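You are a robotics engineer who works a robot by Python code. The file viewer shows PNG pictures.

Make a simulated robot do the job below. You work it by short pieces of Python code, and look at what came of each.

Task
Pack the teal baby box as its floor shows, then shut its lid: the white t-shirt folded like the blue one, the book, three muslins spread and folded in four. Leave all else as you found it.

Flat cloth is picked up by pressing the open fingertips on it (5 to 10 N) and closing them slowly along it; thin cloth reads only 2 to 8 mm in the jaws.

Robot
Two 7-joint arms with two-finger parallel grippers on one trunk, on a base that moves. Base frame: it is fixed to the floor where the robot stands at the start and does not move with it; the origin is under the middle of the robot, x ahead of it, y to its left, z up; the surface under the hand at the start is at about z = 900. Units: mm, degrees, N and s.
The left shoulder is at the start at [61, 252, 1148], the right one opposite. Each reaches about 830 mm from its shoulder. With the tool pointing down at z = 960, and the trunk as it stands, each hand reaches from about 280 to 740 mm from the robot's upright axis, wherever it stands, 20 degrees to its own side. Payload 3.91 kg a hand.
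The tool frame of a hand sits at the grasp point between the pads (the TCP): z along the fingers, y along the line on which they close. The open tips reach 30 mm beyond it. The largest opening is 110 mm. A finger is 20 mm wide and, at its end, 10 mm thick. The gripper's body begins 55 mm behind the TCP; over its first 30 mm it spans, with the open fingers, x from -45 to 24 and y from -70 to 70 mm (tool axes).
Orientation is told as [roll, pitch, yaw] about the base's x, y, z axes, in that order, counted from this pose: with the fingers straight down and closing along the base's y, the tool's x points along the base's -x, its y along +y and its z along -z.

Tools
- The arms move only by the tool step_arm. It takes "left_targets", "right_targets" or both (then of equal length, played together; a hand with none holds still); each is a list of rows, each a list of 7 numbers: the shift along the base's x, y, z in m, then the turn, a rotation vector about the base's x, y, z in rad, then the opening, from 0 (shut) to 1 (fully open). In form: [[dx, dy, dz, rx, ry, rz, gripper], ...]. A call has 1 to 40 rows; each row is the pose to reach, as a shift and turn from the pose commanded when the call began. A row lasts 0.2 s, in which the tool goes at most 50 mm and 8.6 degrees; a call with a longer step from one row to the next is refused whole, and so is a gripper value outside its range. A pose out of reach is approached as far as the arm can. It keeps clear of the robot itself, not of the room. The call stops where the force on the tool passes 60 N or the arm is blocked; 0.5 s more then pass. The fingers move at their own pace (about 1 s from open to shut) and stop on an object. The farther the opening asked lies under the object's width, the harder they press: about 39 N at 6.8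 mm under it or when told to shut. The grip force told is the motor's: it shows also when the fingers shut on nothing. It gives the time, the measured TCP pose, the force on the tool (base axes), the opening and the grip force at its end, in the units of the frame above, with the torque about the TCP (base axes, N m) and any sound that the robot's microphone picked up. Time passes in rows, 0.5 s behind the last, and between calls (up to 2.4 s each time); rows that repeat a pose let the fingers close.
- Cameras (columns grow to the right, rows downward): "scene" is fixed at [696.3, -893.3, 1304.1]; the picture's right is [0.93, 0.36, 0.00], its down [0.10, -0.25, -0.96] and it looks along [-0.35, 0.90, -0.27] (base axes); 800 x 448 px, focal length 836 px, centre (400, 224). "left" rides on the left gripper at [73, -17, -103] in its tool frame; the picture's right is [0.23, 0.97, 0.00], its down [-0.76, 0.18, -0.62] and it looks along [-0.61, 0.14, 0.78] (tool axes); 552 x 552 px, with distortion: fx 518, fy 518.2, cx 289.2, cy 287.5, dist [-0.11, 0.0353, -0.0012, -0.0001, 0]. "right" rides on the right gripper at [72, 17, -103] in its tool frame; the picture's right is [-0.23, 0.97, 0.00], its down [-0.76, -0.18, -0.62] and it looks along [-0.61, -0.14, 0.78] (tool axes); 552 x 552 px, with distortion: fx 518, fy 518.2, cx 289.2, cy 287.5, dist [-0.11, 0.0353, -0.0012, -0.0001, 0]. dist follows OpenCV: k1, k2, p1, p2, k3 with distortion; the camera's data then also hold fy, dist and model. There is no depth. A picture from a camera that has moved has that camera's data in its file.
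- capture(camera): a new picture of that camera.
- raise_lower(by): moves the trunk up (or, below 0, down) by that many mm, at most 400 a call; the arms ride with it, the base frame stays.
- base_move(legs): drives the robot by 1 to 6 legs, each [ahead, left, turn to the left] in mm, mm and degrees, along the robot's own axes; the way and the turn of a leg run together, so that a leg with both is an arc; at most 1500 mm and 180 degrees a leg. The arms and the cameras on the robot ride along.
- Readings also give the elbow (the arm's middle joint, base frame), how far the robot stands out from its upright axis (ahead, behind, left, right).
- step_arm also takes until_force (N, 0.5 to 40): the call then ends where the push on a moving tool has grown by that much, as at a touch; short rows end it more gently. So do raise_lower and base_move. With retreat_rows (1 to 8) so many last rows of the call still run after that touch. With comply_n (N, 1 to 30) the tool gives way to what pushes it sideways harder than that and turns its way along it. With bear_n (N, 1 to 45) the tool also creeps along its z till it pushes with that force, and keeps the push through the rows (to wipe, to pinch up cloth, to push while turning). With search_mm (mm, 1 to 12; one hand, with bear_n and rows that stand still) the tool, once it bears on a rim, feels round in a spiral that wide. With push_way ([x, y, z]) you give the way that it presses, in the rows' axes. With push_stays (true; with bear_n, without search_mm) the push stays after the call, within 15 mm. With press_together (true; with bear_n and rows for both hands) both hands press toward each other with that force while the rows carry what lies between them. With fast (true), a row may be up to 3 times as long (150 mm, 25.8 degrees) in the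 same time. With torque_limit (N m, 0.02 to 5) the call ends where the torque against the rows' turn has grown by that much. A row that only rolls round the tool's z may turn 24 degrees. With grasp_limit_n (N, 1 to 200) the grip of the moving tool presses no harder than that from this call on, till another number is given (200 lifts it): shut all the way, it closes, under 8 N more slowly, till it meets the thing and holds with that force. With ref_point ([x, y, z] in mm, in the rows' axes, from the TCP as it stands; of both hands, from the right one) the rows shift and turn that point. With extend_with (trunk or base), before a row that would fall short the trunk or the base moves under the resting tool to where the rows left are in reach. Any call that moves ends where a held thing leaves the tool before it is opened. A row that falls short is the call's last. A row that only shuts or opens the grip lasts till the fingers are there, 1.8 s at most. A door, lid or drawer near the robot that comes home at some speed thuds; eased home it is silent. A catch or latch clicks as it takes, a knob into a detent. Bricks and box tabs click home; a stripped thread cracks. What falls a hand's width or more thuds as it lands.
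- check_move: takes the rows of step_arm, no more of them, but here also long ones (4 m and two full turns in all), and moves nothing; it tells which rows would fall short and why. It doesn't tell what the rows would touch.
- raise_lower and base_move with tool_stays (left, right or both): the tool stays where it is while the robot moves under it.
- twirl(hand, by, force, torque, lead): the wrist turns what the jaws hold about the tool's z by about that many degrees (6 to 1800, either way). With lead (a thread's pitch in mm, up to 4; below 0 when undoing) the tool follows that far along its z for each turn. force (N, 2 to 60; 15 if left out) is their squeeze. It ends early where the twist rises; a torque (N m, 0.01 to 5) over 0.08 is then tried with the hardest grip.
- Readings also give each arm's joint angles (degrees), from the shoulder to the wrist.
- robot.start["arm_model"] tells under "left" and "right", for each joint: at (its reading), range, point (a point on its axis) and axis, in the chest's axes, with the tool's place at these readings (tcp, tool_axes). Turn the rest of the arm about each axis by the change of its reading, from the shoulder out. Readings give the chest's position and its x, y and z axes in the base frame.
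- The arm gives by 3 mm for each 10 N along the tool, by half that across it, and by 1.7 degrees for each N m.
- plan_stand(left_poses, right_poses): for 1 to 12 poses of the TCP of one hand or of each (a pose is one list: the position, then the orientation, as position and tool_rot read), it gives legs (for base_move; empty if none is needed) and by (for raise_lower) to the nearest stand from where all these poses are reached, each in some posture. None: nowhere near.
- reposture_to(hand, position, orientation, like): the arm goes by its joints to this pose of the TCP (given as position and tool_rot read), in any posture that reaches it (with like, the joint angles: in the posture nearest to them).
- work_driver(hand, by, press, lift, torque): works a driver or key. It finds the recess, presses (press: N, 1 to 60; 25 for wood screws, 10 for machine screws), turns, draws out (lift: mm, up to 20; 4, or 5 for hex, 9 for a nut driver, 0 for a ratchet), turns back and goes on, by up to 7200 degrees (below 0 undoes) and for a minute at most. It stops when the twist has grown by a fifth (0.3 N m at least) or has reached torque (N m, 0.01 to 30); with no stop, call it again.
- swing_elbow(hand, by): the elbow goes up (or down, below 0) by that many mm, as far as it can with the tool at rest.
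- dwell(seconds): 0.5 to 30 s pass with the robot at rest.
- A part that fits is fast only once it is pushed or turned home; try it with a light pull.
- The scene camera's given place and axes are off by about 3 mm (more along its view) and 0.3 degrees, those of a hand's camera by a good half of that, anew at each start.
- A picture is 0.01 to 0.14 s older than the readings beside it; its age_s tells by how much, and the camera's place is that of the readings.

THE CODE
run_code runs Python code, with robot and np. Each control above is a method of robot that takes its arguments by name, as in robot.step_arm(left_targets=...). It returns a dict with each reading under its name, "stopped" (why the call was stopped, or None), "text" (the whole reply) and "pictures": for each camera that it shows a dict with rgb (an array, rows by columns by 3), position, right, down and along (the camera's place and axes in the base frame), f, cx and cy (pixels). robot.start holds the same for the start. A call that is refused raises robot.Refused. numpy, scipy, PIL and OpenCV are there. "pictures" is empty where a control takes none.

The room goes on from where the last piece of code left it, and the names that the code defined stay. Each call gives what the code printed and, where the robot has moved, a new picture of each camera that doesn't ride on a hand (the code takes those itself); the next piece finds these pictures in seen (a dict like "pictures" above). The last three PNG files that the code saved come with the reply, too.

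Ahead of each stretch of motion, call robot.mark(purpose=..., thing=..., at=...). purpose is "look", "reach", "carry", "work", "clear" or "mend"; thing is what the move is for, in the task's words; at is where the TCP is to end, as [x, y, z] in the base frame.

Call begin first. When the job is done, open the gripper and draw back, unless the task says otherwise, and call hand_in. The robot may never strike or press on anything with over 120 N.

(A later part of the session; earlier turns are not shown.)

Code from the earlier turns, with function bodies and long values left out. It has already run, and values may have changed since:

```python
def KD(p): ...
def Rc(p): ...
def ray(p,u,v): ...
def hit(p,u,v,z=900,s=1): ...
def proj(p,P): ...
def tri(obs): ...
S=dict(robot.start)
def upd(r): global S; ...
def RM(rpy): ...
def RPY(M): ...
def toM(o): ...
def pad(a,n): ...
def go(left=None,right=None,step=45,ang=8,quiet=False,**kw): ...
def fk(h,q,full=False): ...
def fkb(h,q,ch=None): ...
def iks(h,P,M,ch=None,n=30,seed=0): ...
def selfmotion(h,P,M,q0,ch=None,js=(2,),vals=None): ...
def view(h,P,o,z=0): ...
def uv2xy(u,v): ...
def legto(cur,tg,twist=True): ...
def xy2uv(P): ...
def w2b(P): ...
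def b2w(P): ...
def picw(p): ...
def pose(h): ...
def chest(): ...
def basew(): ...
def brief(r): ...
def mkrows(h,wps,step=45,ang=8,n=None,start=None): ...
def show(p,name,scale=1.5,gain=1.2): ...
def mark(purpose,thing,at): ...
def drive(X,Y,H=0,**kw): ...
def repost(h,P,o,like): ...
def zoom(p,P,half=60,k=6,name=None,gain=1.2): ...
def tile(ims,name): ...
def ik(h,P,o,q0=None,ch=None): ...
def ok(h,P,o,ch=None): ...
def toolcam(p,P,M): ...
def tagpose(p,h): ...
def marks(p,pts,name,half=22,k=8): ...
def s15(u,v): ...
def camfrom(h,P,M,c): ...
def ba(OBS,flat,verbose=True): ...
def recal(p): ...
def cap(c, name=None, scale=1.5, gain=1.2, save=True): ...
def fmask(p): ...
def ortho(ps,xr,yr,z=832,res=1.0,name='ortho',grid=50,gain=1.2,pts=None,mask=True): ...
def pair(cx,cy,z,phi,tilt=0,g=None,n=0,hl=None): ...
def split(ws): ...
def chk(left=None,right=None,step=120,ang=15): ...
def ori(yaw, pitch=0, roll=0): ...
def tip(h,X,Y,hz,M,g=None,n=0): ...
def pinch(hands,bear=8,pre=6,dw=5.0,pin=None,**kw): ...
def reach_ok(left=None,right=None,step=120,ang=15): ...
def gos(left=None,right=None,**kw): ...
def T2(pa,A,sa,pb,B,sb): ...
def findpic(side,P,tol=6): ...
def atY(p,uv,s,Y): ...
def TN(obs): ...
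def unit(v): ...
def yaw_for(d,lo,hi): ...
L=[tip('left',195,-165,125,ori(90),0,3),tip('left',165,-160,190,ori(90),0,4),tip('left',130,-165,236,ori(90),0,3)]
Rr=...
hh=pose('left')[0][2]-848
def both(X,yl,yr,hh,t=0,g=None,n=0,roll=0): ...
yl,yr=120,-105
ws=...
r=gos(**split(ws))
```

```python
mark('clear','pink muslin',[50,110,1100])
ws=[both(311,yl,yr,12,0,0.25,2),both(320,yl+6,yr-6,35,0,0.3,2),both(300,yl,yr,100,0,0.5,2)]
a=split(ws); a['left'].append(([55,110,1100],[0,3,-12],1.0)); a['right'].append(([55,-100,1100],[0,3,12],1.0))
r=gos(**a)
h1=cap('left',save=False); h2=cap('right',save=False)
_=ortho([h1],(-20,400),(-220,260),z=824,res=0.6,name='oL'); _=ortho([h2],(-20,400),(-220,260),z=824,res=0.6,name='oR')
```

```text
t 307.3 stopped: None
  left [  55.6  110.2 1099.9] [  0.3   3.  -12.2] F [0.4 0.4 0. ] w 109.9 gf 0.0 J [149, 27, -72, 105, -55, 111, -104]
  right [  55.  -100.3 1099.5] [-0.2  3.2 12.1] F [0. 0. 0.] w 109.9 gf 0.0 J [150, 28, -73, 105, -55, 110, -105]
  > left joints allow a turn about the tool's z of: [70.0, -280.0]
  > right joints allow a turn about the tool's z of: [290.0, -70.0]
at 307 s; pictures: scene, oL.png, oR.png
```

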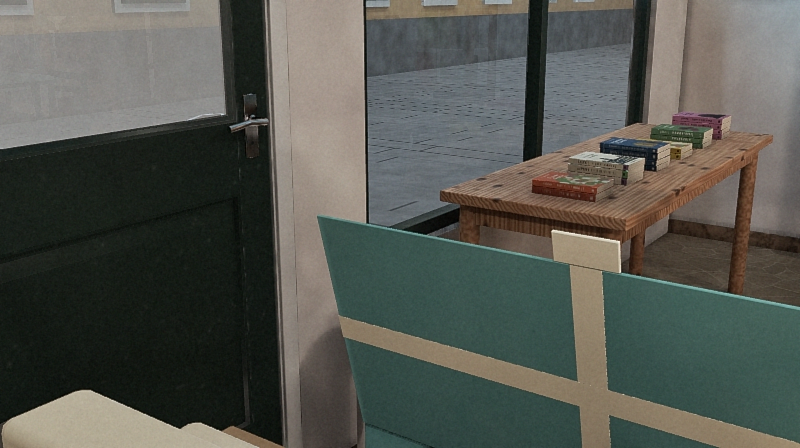

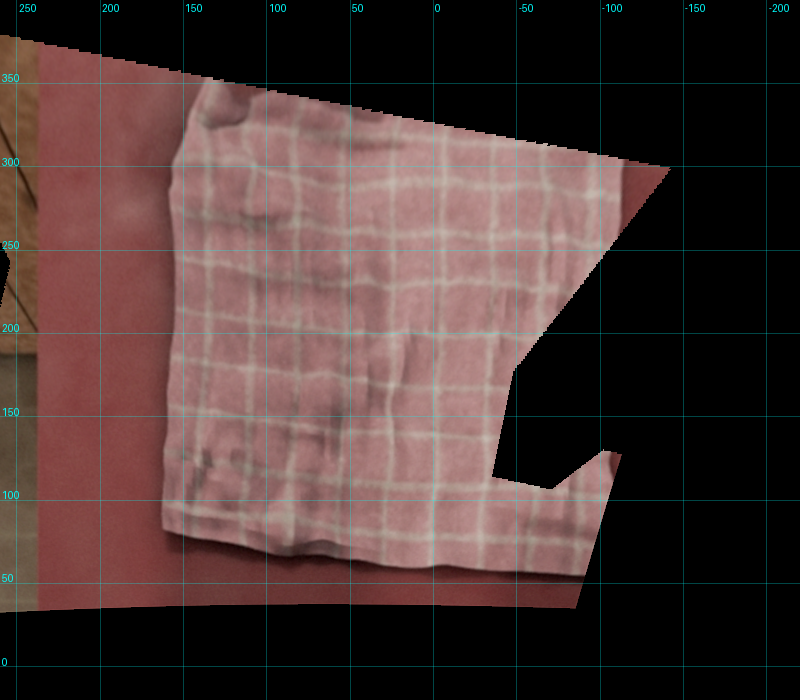

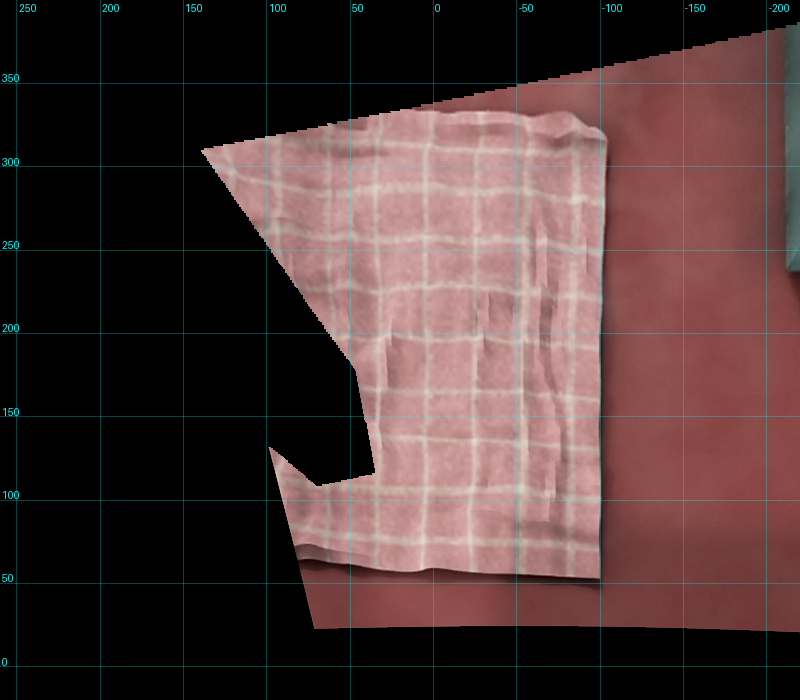

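```python
mark('reach','pink muslin',[91,150,850])
r=gos(left=[tip('left',91,149,70,ori(92),0.22),tip('left',91,149,25,ori(92),0.22,2)],right=[tip('right',66,-89,70,ori(-90),0.22),tip('right',66,-89,25,ori(-90),0.22,2)])
def near(name='o',half=50,z=827,hands=('left','right'),res=0.25):
    ims=[];out={}
    for h in hands:
        p=cap(h,save=False); P,M=pose(h); T=P+30*M[:,2]; w=S[h+'_width']/2; out[h]=p
        pts=[T+M[:,1]*a*w+M[:,0]*b*10 for a in(-1,1) for b in(-1,1)]
        ims.append(ortho(p,(T[0]-half,T[0]+half),(T[1]-half,T[1]+half),z=z,res=res,grid=10,gain=1.4,mask=False,pts=pts,name=None))
    tile(ims,name); return out
_=near()
```

```text
t 310.9 stopped: None
  left [ 90.3 149.2 872.7] [-0.4 -0.1 92.2] F [-0.2  0.3  0.2] w 24.1 gf 0.0 J [140, 39, -101, 123, -80, 82, -5]
  right [ 66.3 -89.1 879.6] [  0.1  -0.1 -90. ] F [ 0.2 -0.3  0.3] w 24.4 gf 0.0 J [144, 30, -103, 123, -77, 78, 0]
  > left joints allow a turn about the tool's z of: [160.0, -180.0]
  > right joints allow a turn about the tool's z of: [180.0, -170.0]
at 311 s; pictures: scene, o.png
```

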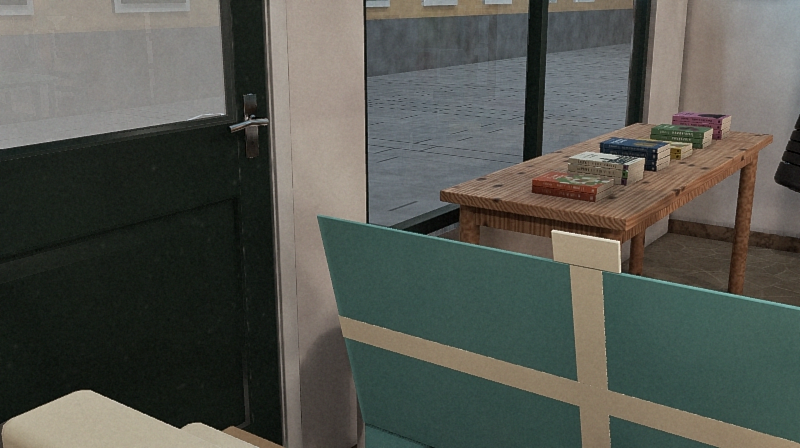

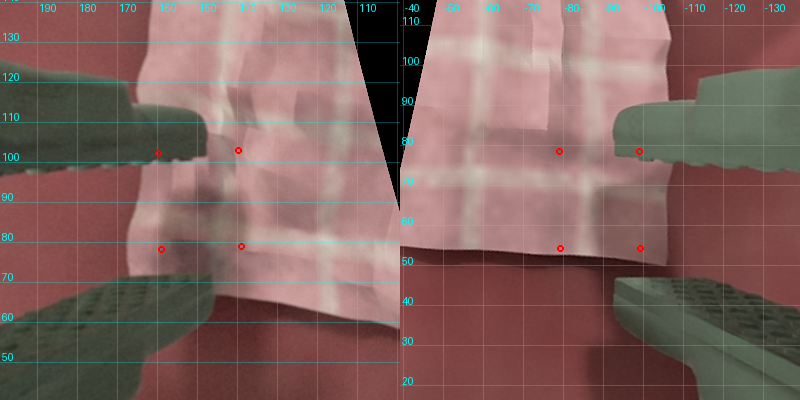

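```python
r=gos(left=[tip('left',84,154,8,ori(94),0.22,2)],right=[tip('right',64,-92,8,ori(-90),0.22,2)],quiet=True)
mark('work','pink muslin',[325,140,860])
r=pinch(['left','right'],bear=6,pre=4,dw=5,pin={'left':[1,0,0],'right':[1,0,0]},grasp_limit_n=30)
assert S['left_width']>0.8 and S['right_width']>0.8
def arc(h,p0,p1,H,yaw0,yaw1,t0,t1,ts,hend=10):
    out=[]
    for t in ts:
        a=np.pi*t; s=(1-np.cos(a))/2; p=np.array(p0)*(1-s)+np.array(p1)*s
        out.append(tip(h,p[0],p[1],H*np.sin(a)+hend*t+2,ori(yaw0+(yaw1-yaw0)*s,t0+(t1-t0)*s),0,1))
    return out
ts=np.arange(1,11)/12
PL=pose('left')[0]; PR=pose('right')[0]
L=arc('left',PL[:2],[328,143],85,94,90,0,0,ts); Rr=arc('right',PR[:2],[303,-97],85,-90,-90,0,0,ts)
r=gos(left=L,right=Rr)
_=near(half=60,res=0.3)
```

```text
t 318.3 stopped: None
  left [ 89.2 153.3 848.1] [-0.1  0.1 94. ] F [-0.   1.3  7.4] w 0.0 gf 9.5 J [137, 40, -102, 123, -84, 80, -3]
  right [ 68.2 -91.5 853.7] [  0.2   0.  -90.1] F [ 0.3 -0.5  4.4] w 0.0 gf 1.3 J [141, 31, -105, 124, -81, 76, 0]
  > left_mean force: [1.05, -0.15, 5.73]
  > right_mean force: [-0.61, 0.12, 5.74]
  > left joints allow a turn about the tool's z of: [160.0, -180.0]
  > right joints allow a turn about the tool's z of: [180.0, -170.0]
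Traceback (most recent call last):
  File "code103", line 5, in <module>
    assert S['left_width']>0.8 and S['right_width']>0.8
           ^^^^^^^^^^^^^^^^^^^^^^^^^^^^^^^^^^^^^^^^^^^^
AssertionError
at 318 s; pictures: scene
```

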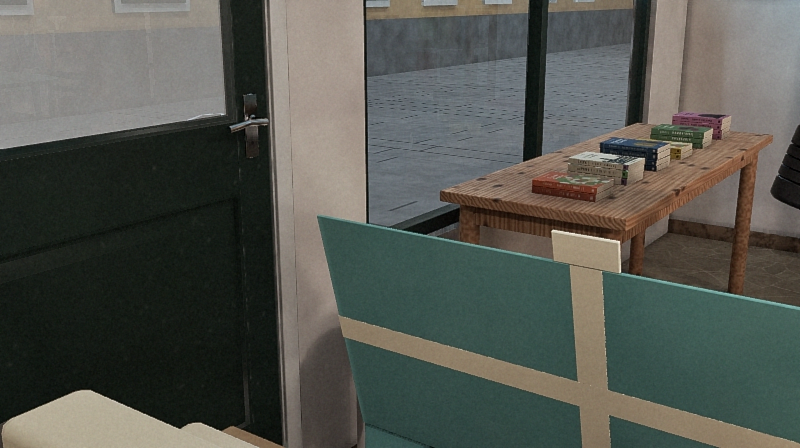

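```python
h1=cap('left',scale=1.2,gain=1.4); h2=cap('right',scale=1.2,gain=1.4)
```

```text
at 318 s; pictures: left.png, right.png
```

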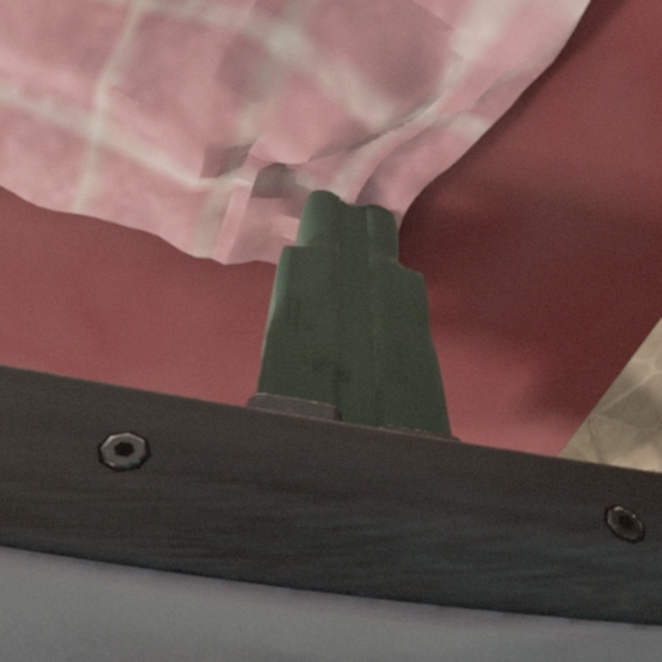

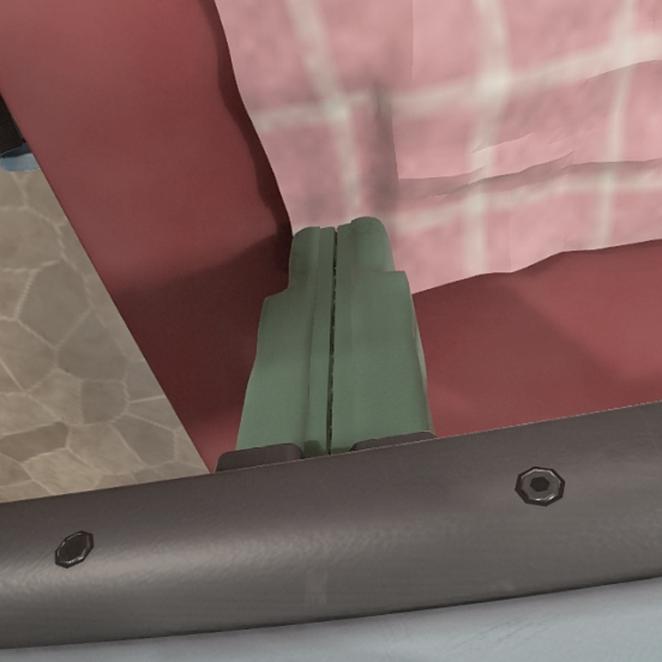

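```python
mark('mend','pink muslin',[100,152,850])
r=gos(left=[tip('left',89,153,14,ori(94),0,1),tip('left',99,152,20,ori(94),0.345,2)],right=[tip('right',68,-92,14,ori(-90),0,1),tip('right',79,-91,20,ori(-90),0.345,2)],quiet=True)
_=near()
```

```text
at 320 s; pictures: scene, o.png
```

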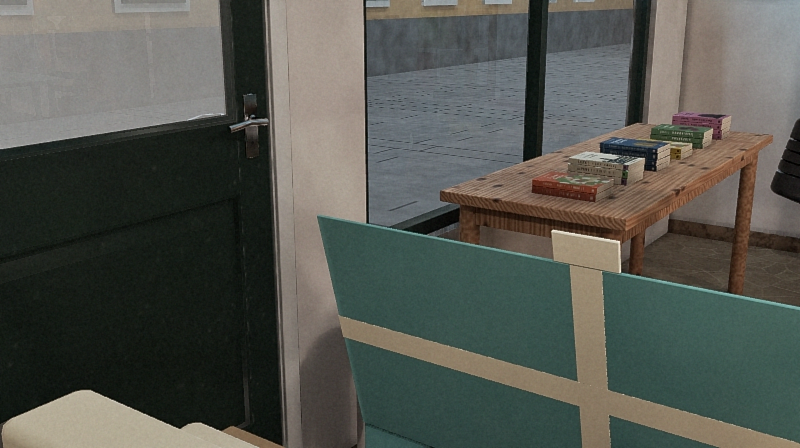

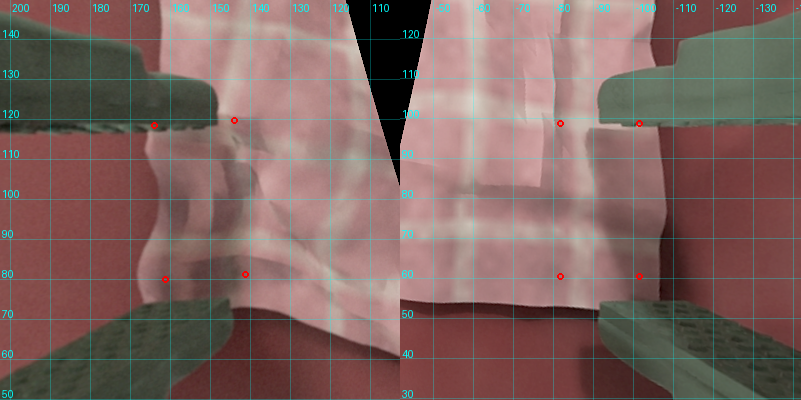

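```python
r=gos(left=[tip('left',99,152,7,ori(94),None,1)],right=[tip('right',78,-92,7,ori(-90),None,1)],quiet=True)
mark('work','pink muslin',[310,140,860])
r=pinch(['left','right'],bear=7,pre=4,dw=4,pin={'left':[1,0,0],'right':[1,0,0]},grasp_limit_n=30)
assert S['left_width']>0.8 and S['right_width']>0.8
def arc(h,p0,p1,H,yaw0,yaw1,t0,t1,ts,hend=10):
    out=[]
    for t in ts:
        a=np.pi*t; s=(1-np.cos(a))/2; p=np.array(p0)*(1-s)+np.array(p1)*s
        out.append(tip(h,p[0],p[1],H*np.sin(a)+hend*t+2,ori(yaw0+(yaw1-yaw0)*s,t0+(t1-t0)*s),0,1))
    return out
ts=np.arange(1,11)/12
PL=pose('left')[0]; PR=pose('right')[0]
L=arc('left',PL[:2],[306,145],75,94,90,0,8,ts); Rr=arc('right',PR[:2],[282,-96],75,-90,-90,0,12,ts)
r=gos(left=L,right=Rr)
_=near(half=70,res=0.3)
```

```text
t 323.0 stopped: None
  left [109.7 151.7 847.8] [ 0.  0. 94.] F [-1.3  0.4  8.2] w 1.9 gf 39.1 J [135, 38, -102, 119, -84, 81, -7]
  right [ 88.8 -91.4 854. ] [ -0.2  -0.2 -89.8] F [ 0.9 -0.3  4.2] w 1.9 gf 38.8 J [140, 30, -104, 119, -80, 77, -4]
  > left_mean force: [0.8, 1.08, 7.58]
  > right_mean force: [-0.16, 1.04, 7.12]
  > left joints allow a turn about the tool's z of: [160.0, -180.0]
  > right joints allow a turn about the tool's z of: [190.0, -170.0]
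t 325.7 stopped: None
  left [296.7 145.6 892.6] [ 7.5 -0.3 90.3] F [ 0.  -0.1  0.1] w 1.9 gf 38.5 J [133, 17, -98, 59, -74, 95, -47]
  right [275.2 -96.3 898.8] [-11.    0.1 -90.1] F [0.1 0.  0.4] w 1.9 gf 38.9 J [135, 13, -100, 59, -68, 96, -44]
  > left joints allow a turn about the tool's z of: [120.0, -230.0]
  > right joints allow a turn about the tool's z of: [230.0, -130.0]
at 326 s; pictures: scene, o.png
```

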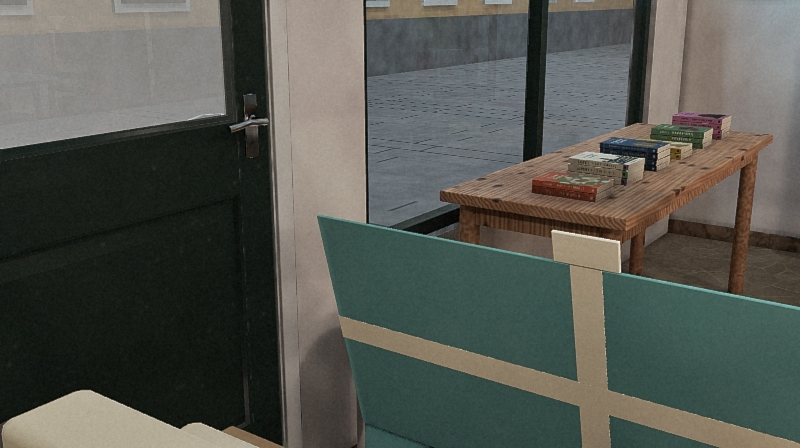

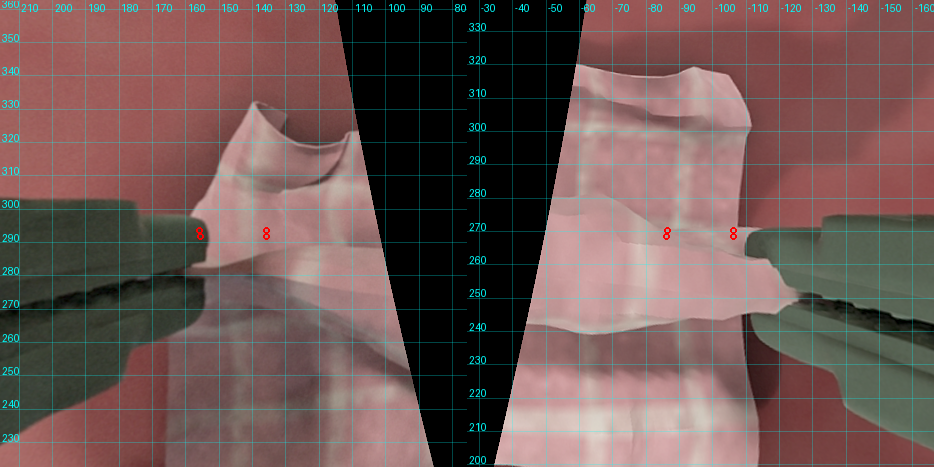

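```python
L=[tip('left',297,145,22,ori(90,10),0,1),tip('left',298,145,11,ori(90,12),0,1),tip('left',300,145,11,ori(90,12),0.14,2),tip('left',320,145,22,ori(90,4),0.2,2),tip('left',325,145,55,ori(90,0),0.3,2),tip('left',290,140,120,ori(70,0),0.5,2),([115,110,1100],[0,3,-12],1.0)]
Rr=[tip('right',277,-96,22,ori(-90,14),0,1),tip('right',279,-96,11,ori(-90,16),0,1),tip('right',281,-96,11,ori(-90,16),0.14,2),tip('right',302,-96,22,ori(-90,8),0.2,2),tip('right',310,-96,55,ori(-90,0),0.3,2),tip('right',280,-96,120,ori(-70,0),0.5,2),([115,-100,1100],[0,3,12],1.0)]
mark('clear','pink muslin',[115,110,1100])
r=gos(left=L,right=Rr)
h1=cap('left',scale=1.3); h2=cap('right',scale=1.3)
_=ortho([h2,h1],(140,400),(-180,220),z=832,res=0.45,grid=20)
```

```text
t 330.9 stopped: None
  left [ 114.8  110.  1100. ] [  0.    2.9 -12.1] F [0.3 0.3 0.4] w 109.5 gf 0.0 J [150, 25, -78, 93, -60, 111, -115]
  right [ 115.3  -99.8 1100.2] [-0.2  2.8 12. ] F [ 0.1 -0.2  0.4] w 109.9 gf 0.0 J [152, 26, -80, 94, -59, 110, -116]
  > left joints allow a turn about the tool's z of: [50.0, -290.0]
  > right joints allow a turn about the tool's z of: [300.0, -50.0]
at 331 s; pictures: scene, left.png, right.png, ortho.png
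```

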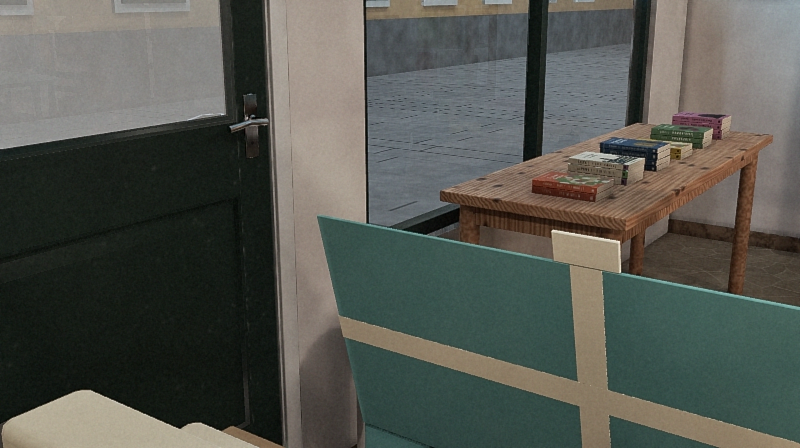

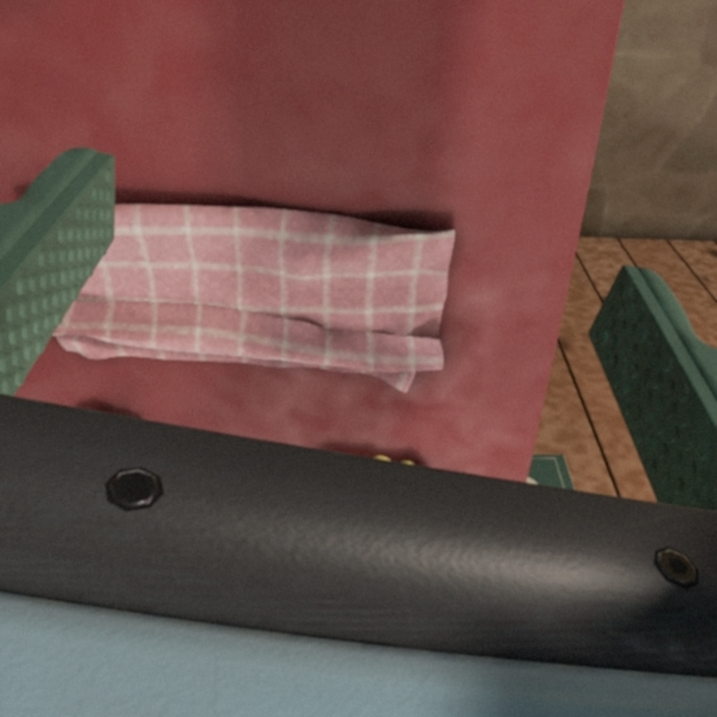

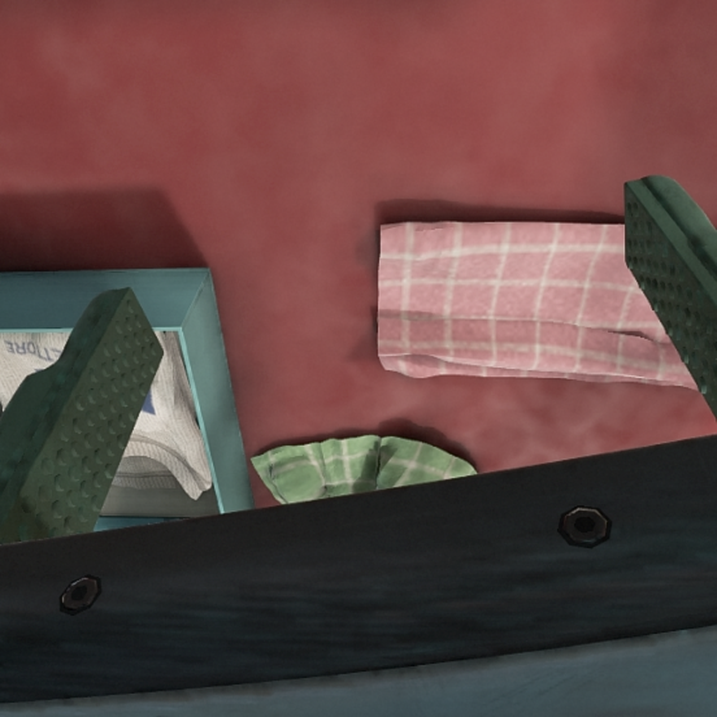

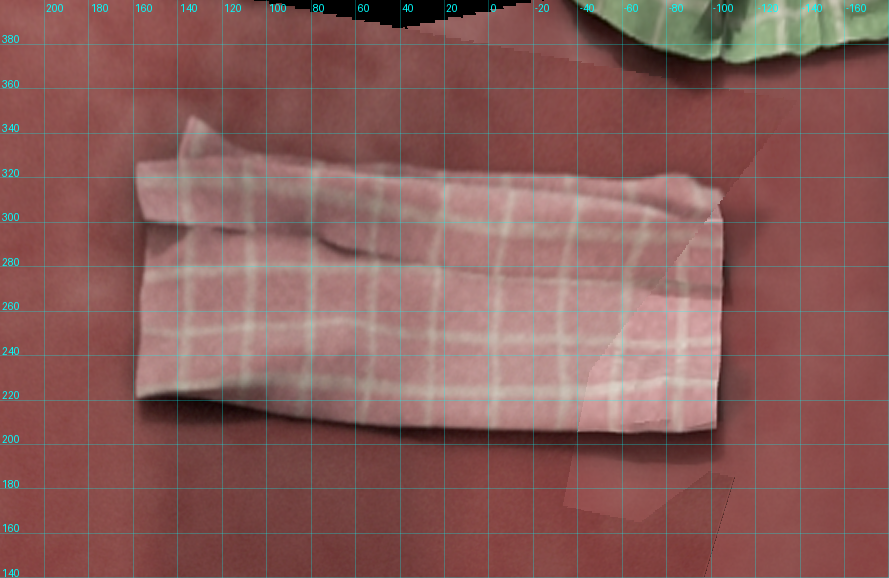

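```python
mark('mend','pink muslin',[335,125,860])
r=gos(left=[tip('left',300,125,130,ori(-5),0.6),tip('left',334,126,45,ori(0),0.36,3)],right=[tip('right',290,-85,130,ori(5),0.6),tip('right',318,-84,45,ori(0),0.36,3)])
o=near(half=55,res=0.22,z=830)
print(TN([(h1,1.3,408,392),(o['left'],1,*proj(o['left'],[340,135,830])[0])]))
show(o['left'],'left',1.2,1.4); show(o['right'],'right',1.2,1.4)
```

```text
t 332.9 stopped: None
  left [335.1 126.1 893.3] [-0.1  0.1  0. ] F [0.3 0.1 0.4] w 46.6 gf 0.1 J [131, 11, -94, 51, -82, 92, -140]
  right [318.3 -84.4 898.5] [-0.  -0.1 -0.1] F [-0.  -0.3  0.5] w 42.5 gf 0.0 J [132, 10, -93, 55, -82, 92, -135]
  > left joints allow a turn about the tool's z of: [30.0, -310.0]
  > right joints allow a turn about the tool's z of: [310.0, -30.0]
(array([329.2, 133.1, 853.7]), [1.2, 1.2])
at 333 s; pictures: scene, o.png, left.png, right.png
```

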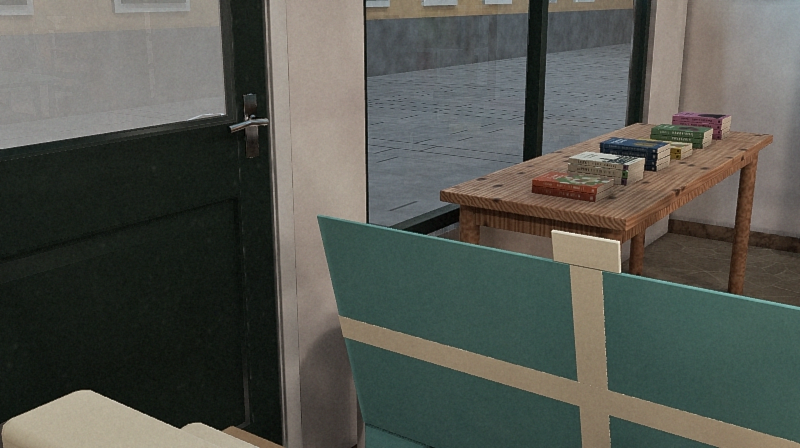

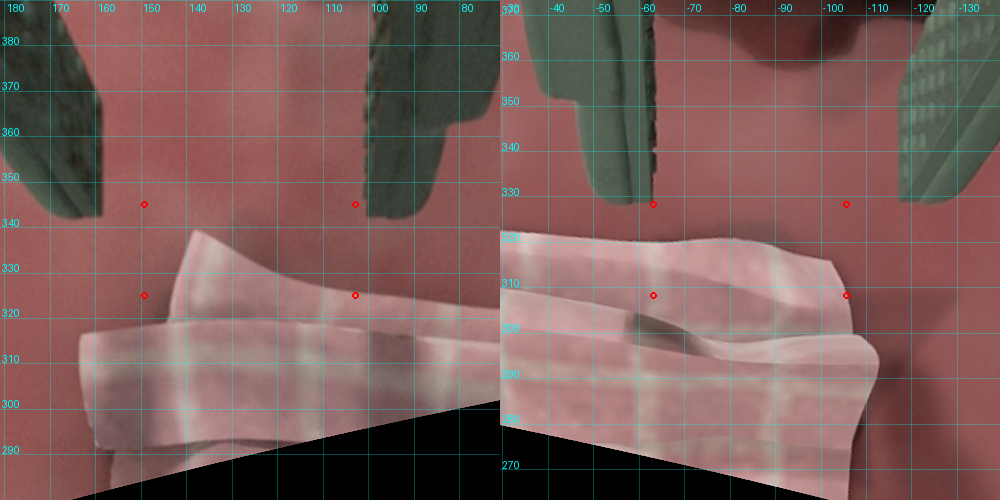

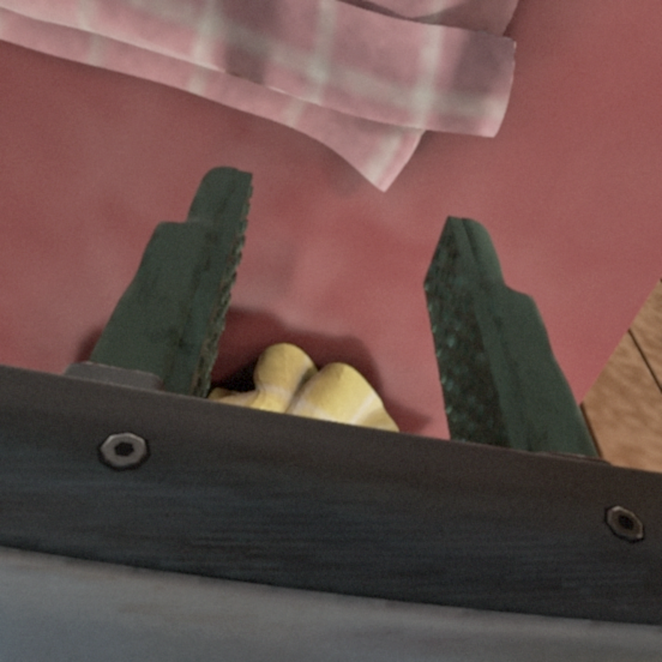

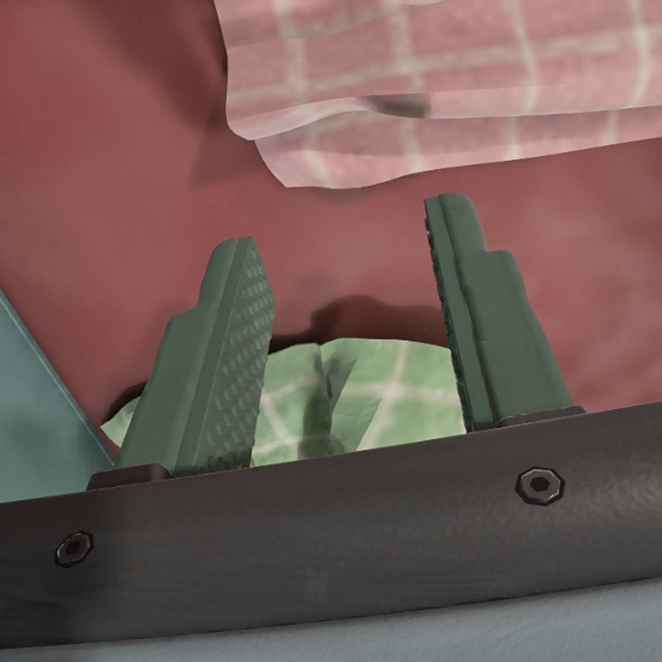

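```python
print('L corner',TN([(h1,1.3,408,392),(o['left'],1.2,385,191)]))
print('L crest end',TN([(h1,1.3,443,370),(o['left'],1.2,496,137)]))
print('L flap corner',TN([(h1,1.3,443,338),(o['left'],1.2,514,42)]))
tile([zoom(h2,[305,-90,835],35,8),zoom(o['right'],[305,-90,835],70,4)],'z')
print(proj(h2,[305,-90,835]),proj(o['right'],[305,-90,835]))
```

```text
L corner (array([326.1, 134.1, 858.1]), [0.1, 0.1])
L crest end (array([307.5, 155.6, 857.8]), [0.3, 0.3])
L flap corner (array([288.8, 154.7, 848.5]), [0.5, 0.5])
[[307.8888258  278.63678722]] [[262.58663819 124.54821725]]
at 333 s; pictures: z.png
```

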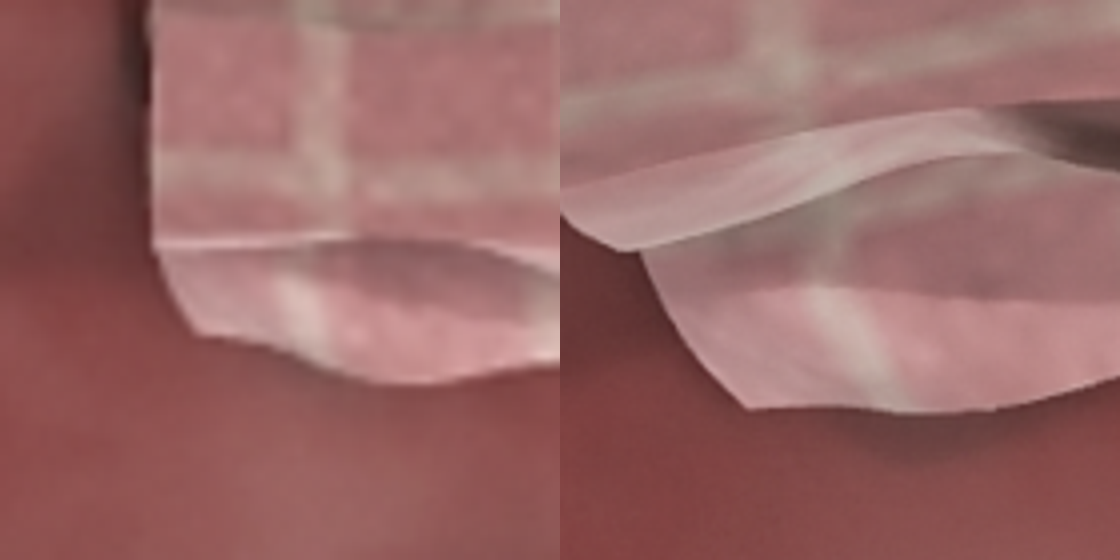

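```python
r=gos(left=[tip('left',327,122,8,ori(0),0.4,3)],right=[tip('right',313,-80,8,ori(0),0.38,3)],quiet=True)
r=pinch(['left','right'],bear=7,pre=4,dw=4,grasp_limit_n=20)
h1=cap('left',scale=1.1,gain=1.4); h2=cap('right',scale=1.1,gain=1.4)
```

```text
t 343.2 stopped: None
  left [326.5 121.3 847.5] [0.  0.  0.2] F [ 0.8 -0.1  7.1] w 0.7 gf 1.7 J [127, 13, -95, 55, -84, 87, -137]
  right [312.2 -78.2 854. ] [0.4 0.1 0. ] F [1.  1.9 6.7] w 2.2 gf 20.1 J [128, 11, -94, 58, -84, 88, -133]
  > left_mean force: [0.02, -0.69, 6.53]
  > right_mean force: [1.26, -1.17, 6.31]
  > left joints allow a turn about the tool's z of: [30.0, -310.0]
  > right joints allow a turn about the tool's z of: [310.0, -30.0]
at 343 s; pictures: scene, left.png, right.png
```

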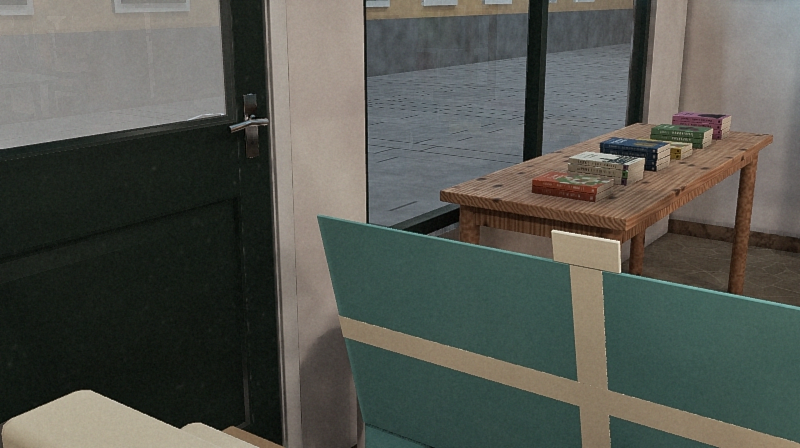

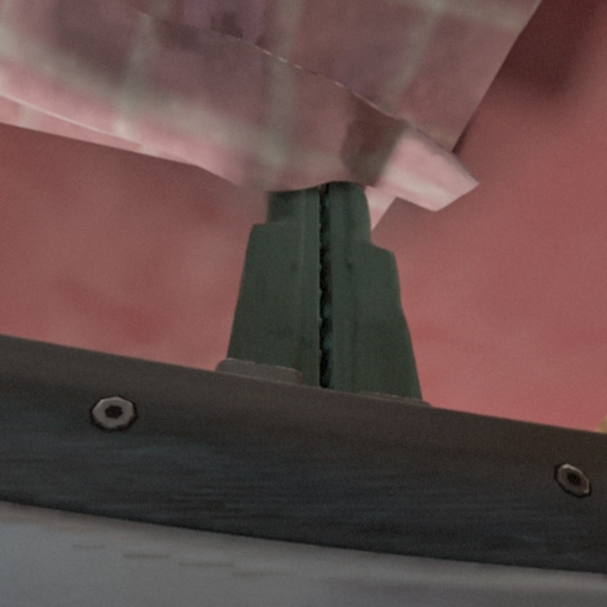

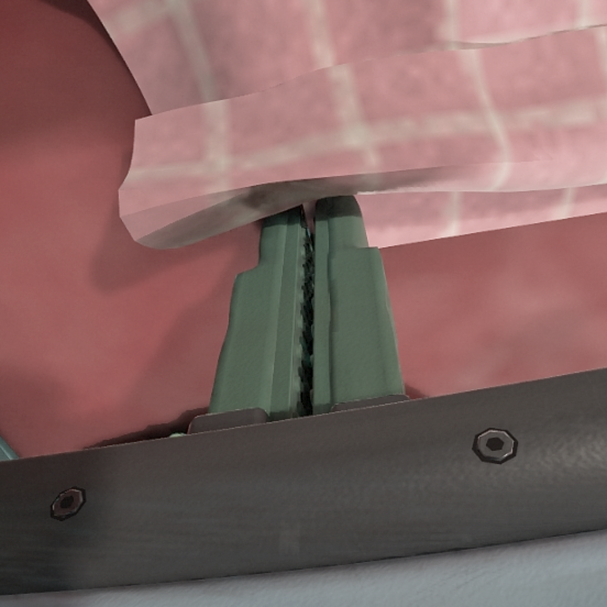

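```python
r=gos(left=[tip('left',327,121,35,ori(0),0,3)],right=[tip('right',312,-79,35,ori(0),0,3)],grasp_limit_n=30)
h1=cap('left',scale=1.1,gain=1.4); h2=cap('right',scale=1.1,gain=1.4)
```

```text
t 344.2 stopped: stopped in row 3 (left hand): the held thing left the tool; the commanded pose is now the measured one
  left [326.9 121.6 879.3] [0.2 0.2 0.2] F [0.  0.3 0.2] w 0.4 gf 0.0 J [130, 12, -94, 55, -83, 91, -137]
  right [311.9 -80.  883.7] [-0.3  0.3  0. ] F [0.  0.  0.3] w 1.9 gf 39.1 J [130, 11, -93, 57, -83, 91, -133]
  > left joints allow a turn about the tool's z of: [30.0, -310.0]
  > right joints allow a turn about the tool's z of: [310.0, -30.0]
  > stopped in row 3 (left hand): the held thing left the tool; the commanded pose is now the measured one
at 344 s; pictures: scene, left.png, right.png
```

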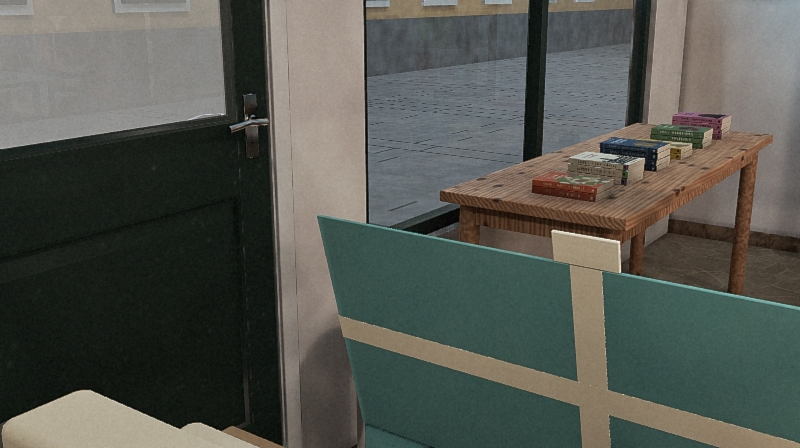

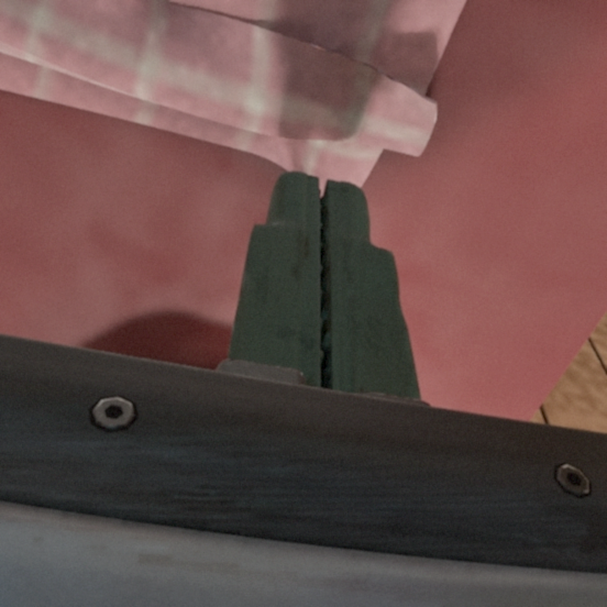

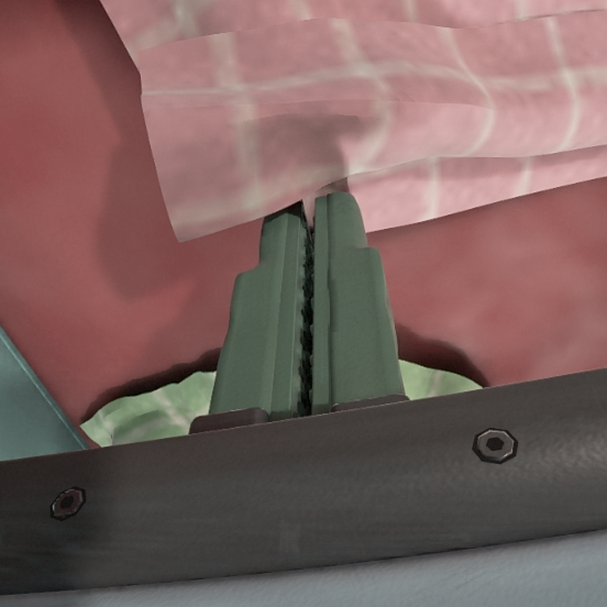

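```python
r=gos(left=[tip('left',335,125,50,ori(30),0.2,2),tip('left',343,127,40,ori(90),0.345,3)])
o=near(half=55,res=0.2,z=828,hands=('left',))
show(o['left'],'left',1.2,1.4)
```

```text
t 346.9 stopped: None
  left [342.8 127.  887.5] [-0.1 -0.3 89.9] F [0.3 0.1 0.1] w 38.5 gf 0.1 J [131, 10, -95, 47, -82, 91, -52]
  right [311.9 -80.  883.7] [-0.4  0.3  0. ] F [ 0.1 -0.2  0.2] w 1.9 gf 39.0 J [130, 11, -93, 57, -83, 91, -133]
  > left joints allow a turn about the tool's z of: [120.0, -230.0]
at 347 s; pictures: scene, o.png, left.png
```

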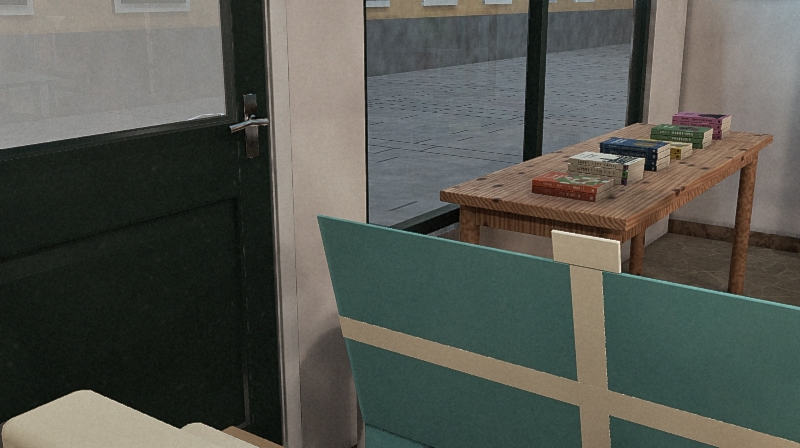

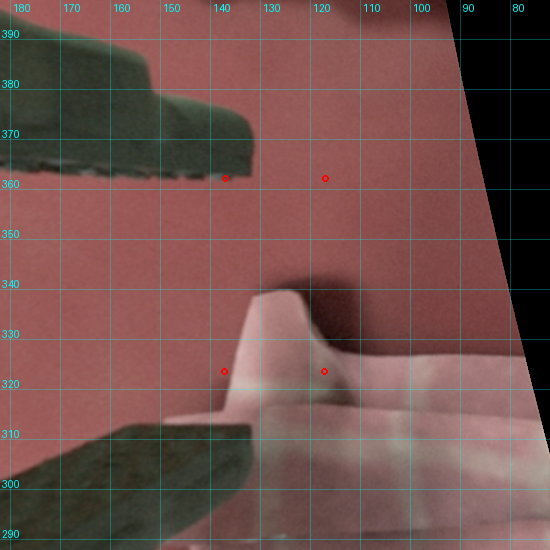

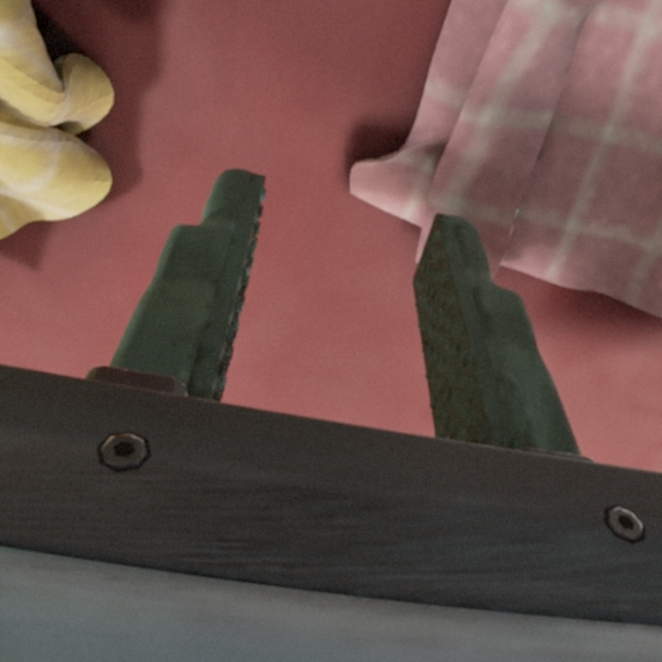

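```python
r=gos(left=[tip('left',349,123,22,ori(90),0.345,1),tip('left',349,123,5,ori(90),0.345,2),tip('left',320,123,5,ori(90),0.345,3)],quiet=True)
o=near(half=55,res=0.2,z=828,hands=('left',))
```

```text
at 349 s; pictures: scene, o.png
```

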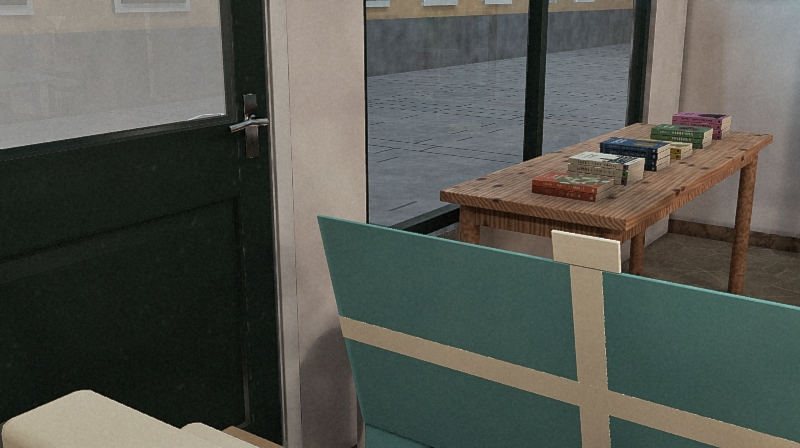

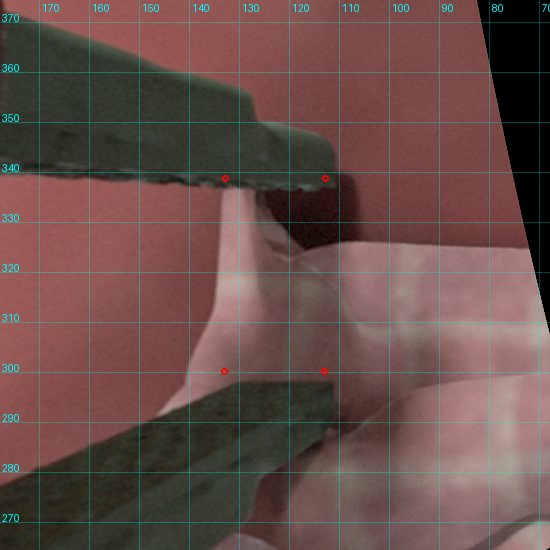

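```python
r=pinch(['left'],bear=7,pre=3,dw=4,pin={'left':[-1,0,0]},grasp_limit_n=30)
h1=cap('left',scale=1.0,gain=1.4)
```

```text
t 351.3 stopped: None
  left [308.2 122.7 847.7] [ 0.2  0.3 90.2] F [-0.4  0.2  7.4] w 2.2 gf 28.2 J [129, 16, -98, 63, -82, 86, -43]
  right [311.5 -80.  884. ] [-0.4  0.2  0. ] F [ 0.2 -0.1  0. ] w 1.9 gf 39.1 J [130, 11, -93, 57, -83, 91, -133]
  > left_mean force: [0.42, 0.15, 7.39]
  > right_mean force: [-0.15, -0.23, -0.06]
  > left joints allow a turn about the tool's z of: [120.0, -220.0]
at 351 s; pictures: scene, left.png
```

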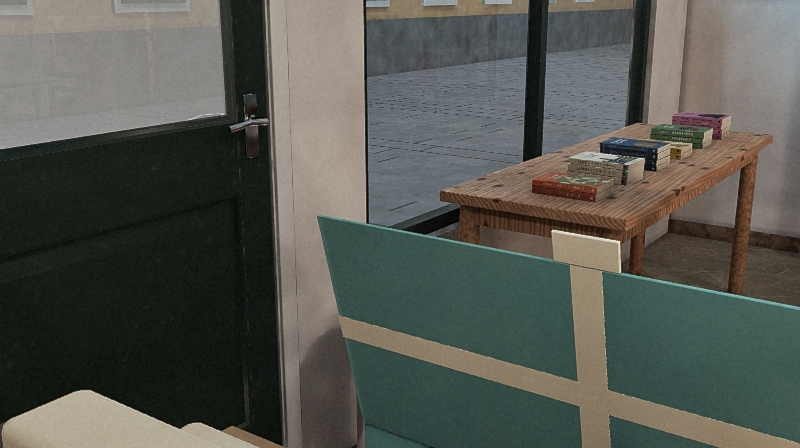

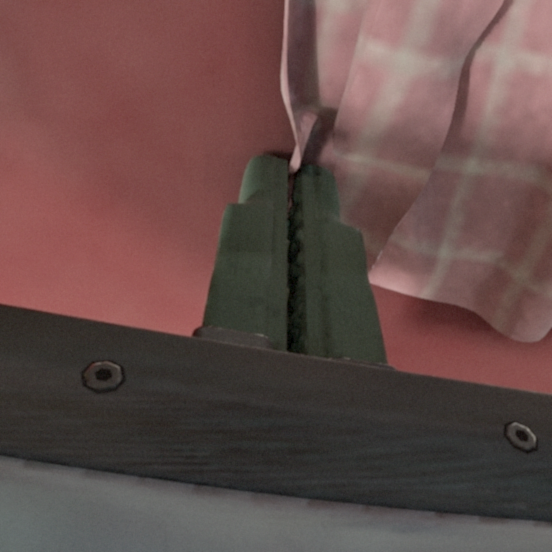

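```python
def b2(X,yl,yr,hh,t=0,g=None,n=0,yl_=90,yr_=0,dx=0): return tip('left',X+dx,yl,hh,ori(yl_,t),g,n),tip('right',X,yr,hh,ori(yr_,t),g,n)
yl,yr=124,-83
ws=[b2(305,yl,yr,45,0,0,2),b2(265,yl,yr,130,0,0,3),b2(190,yl,yr,220,0,0,3),b2(100,yl,yr,268,0,0,3),b2(20,yl,yr,268,0,0,2),b2(-12,yl,yr,240,6,0,2),b2(-30,yl,yr,205,12,0,2)]
r=gos(**split(ws))
h2=cap('right',scale=1.0,gain=1.4); h1=cap('left',scale=1.0,gain=1.4)
```

```text
t 355.2 stopped: None
  left [ -24.5  124.3 1049. ] [11.7 -0.2 89.8] F [0.5 0.2 0.4] w 2.2 gf 28.3 J [154, 35, -81, 122, -43, 97, 2]
  right [ -23.4  -83.2 1057.5] [-0.1 12.1  0. ] F [ 0.1 -0.2  0.5] w 1.9 gf 38.8 J [151, 29, -77, 118, -43, 98, -83]
  > left joints allow a turn about the tool's z of: [190.0, -180.0]
  > right joints allow a turn about the tool's z of: [260.0, -100.0]
at 357 s; pictures: scene, right.png, left.png
```

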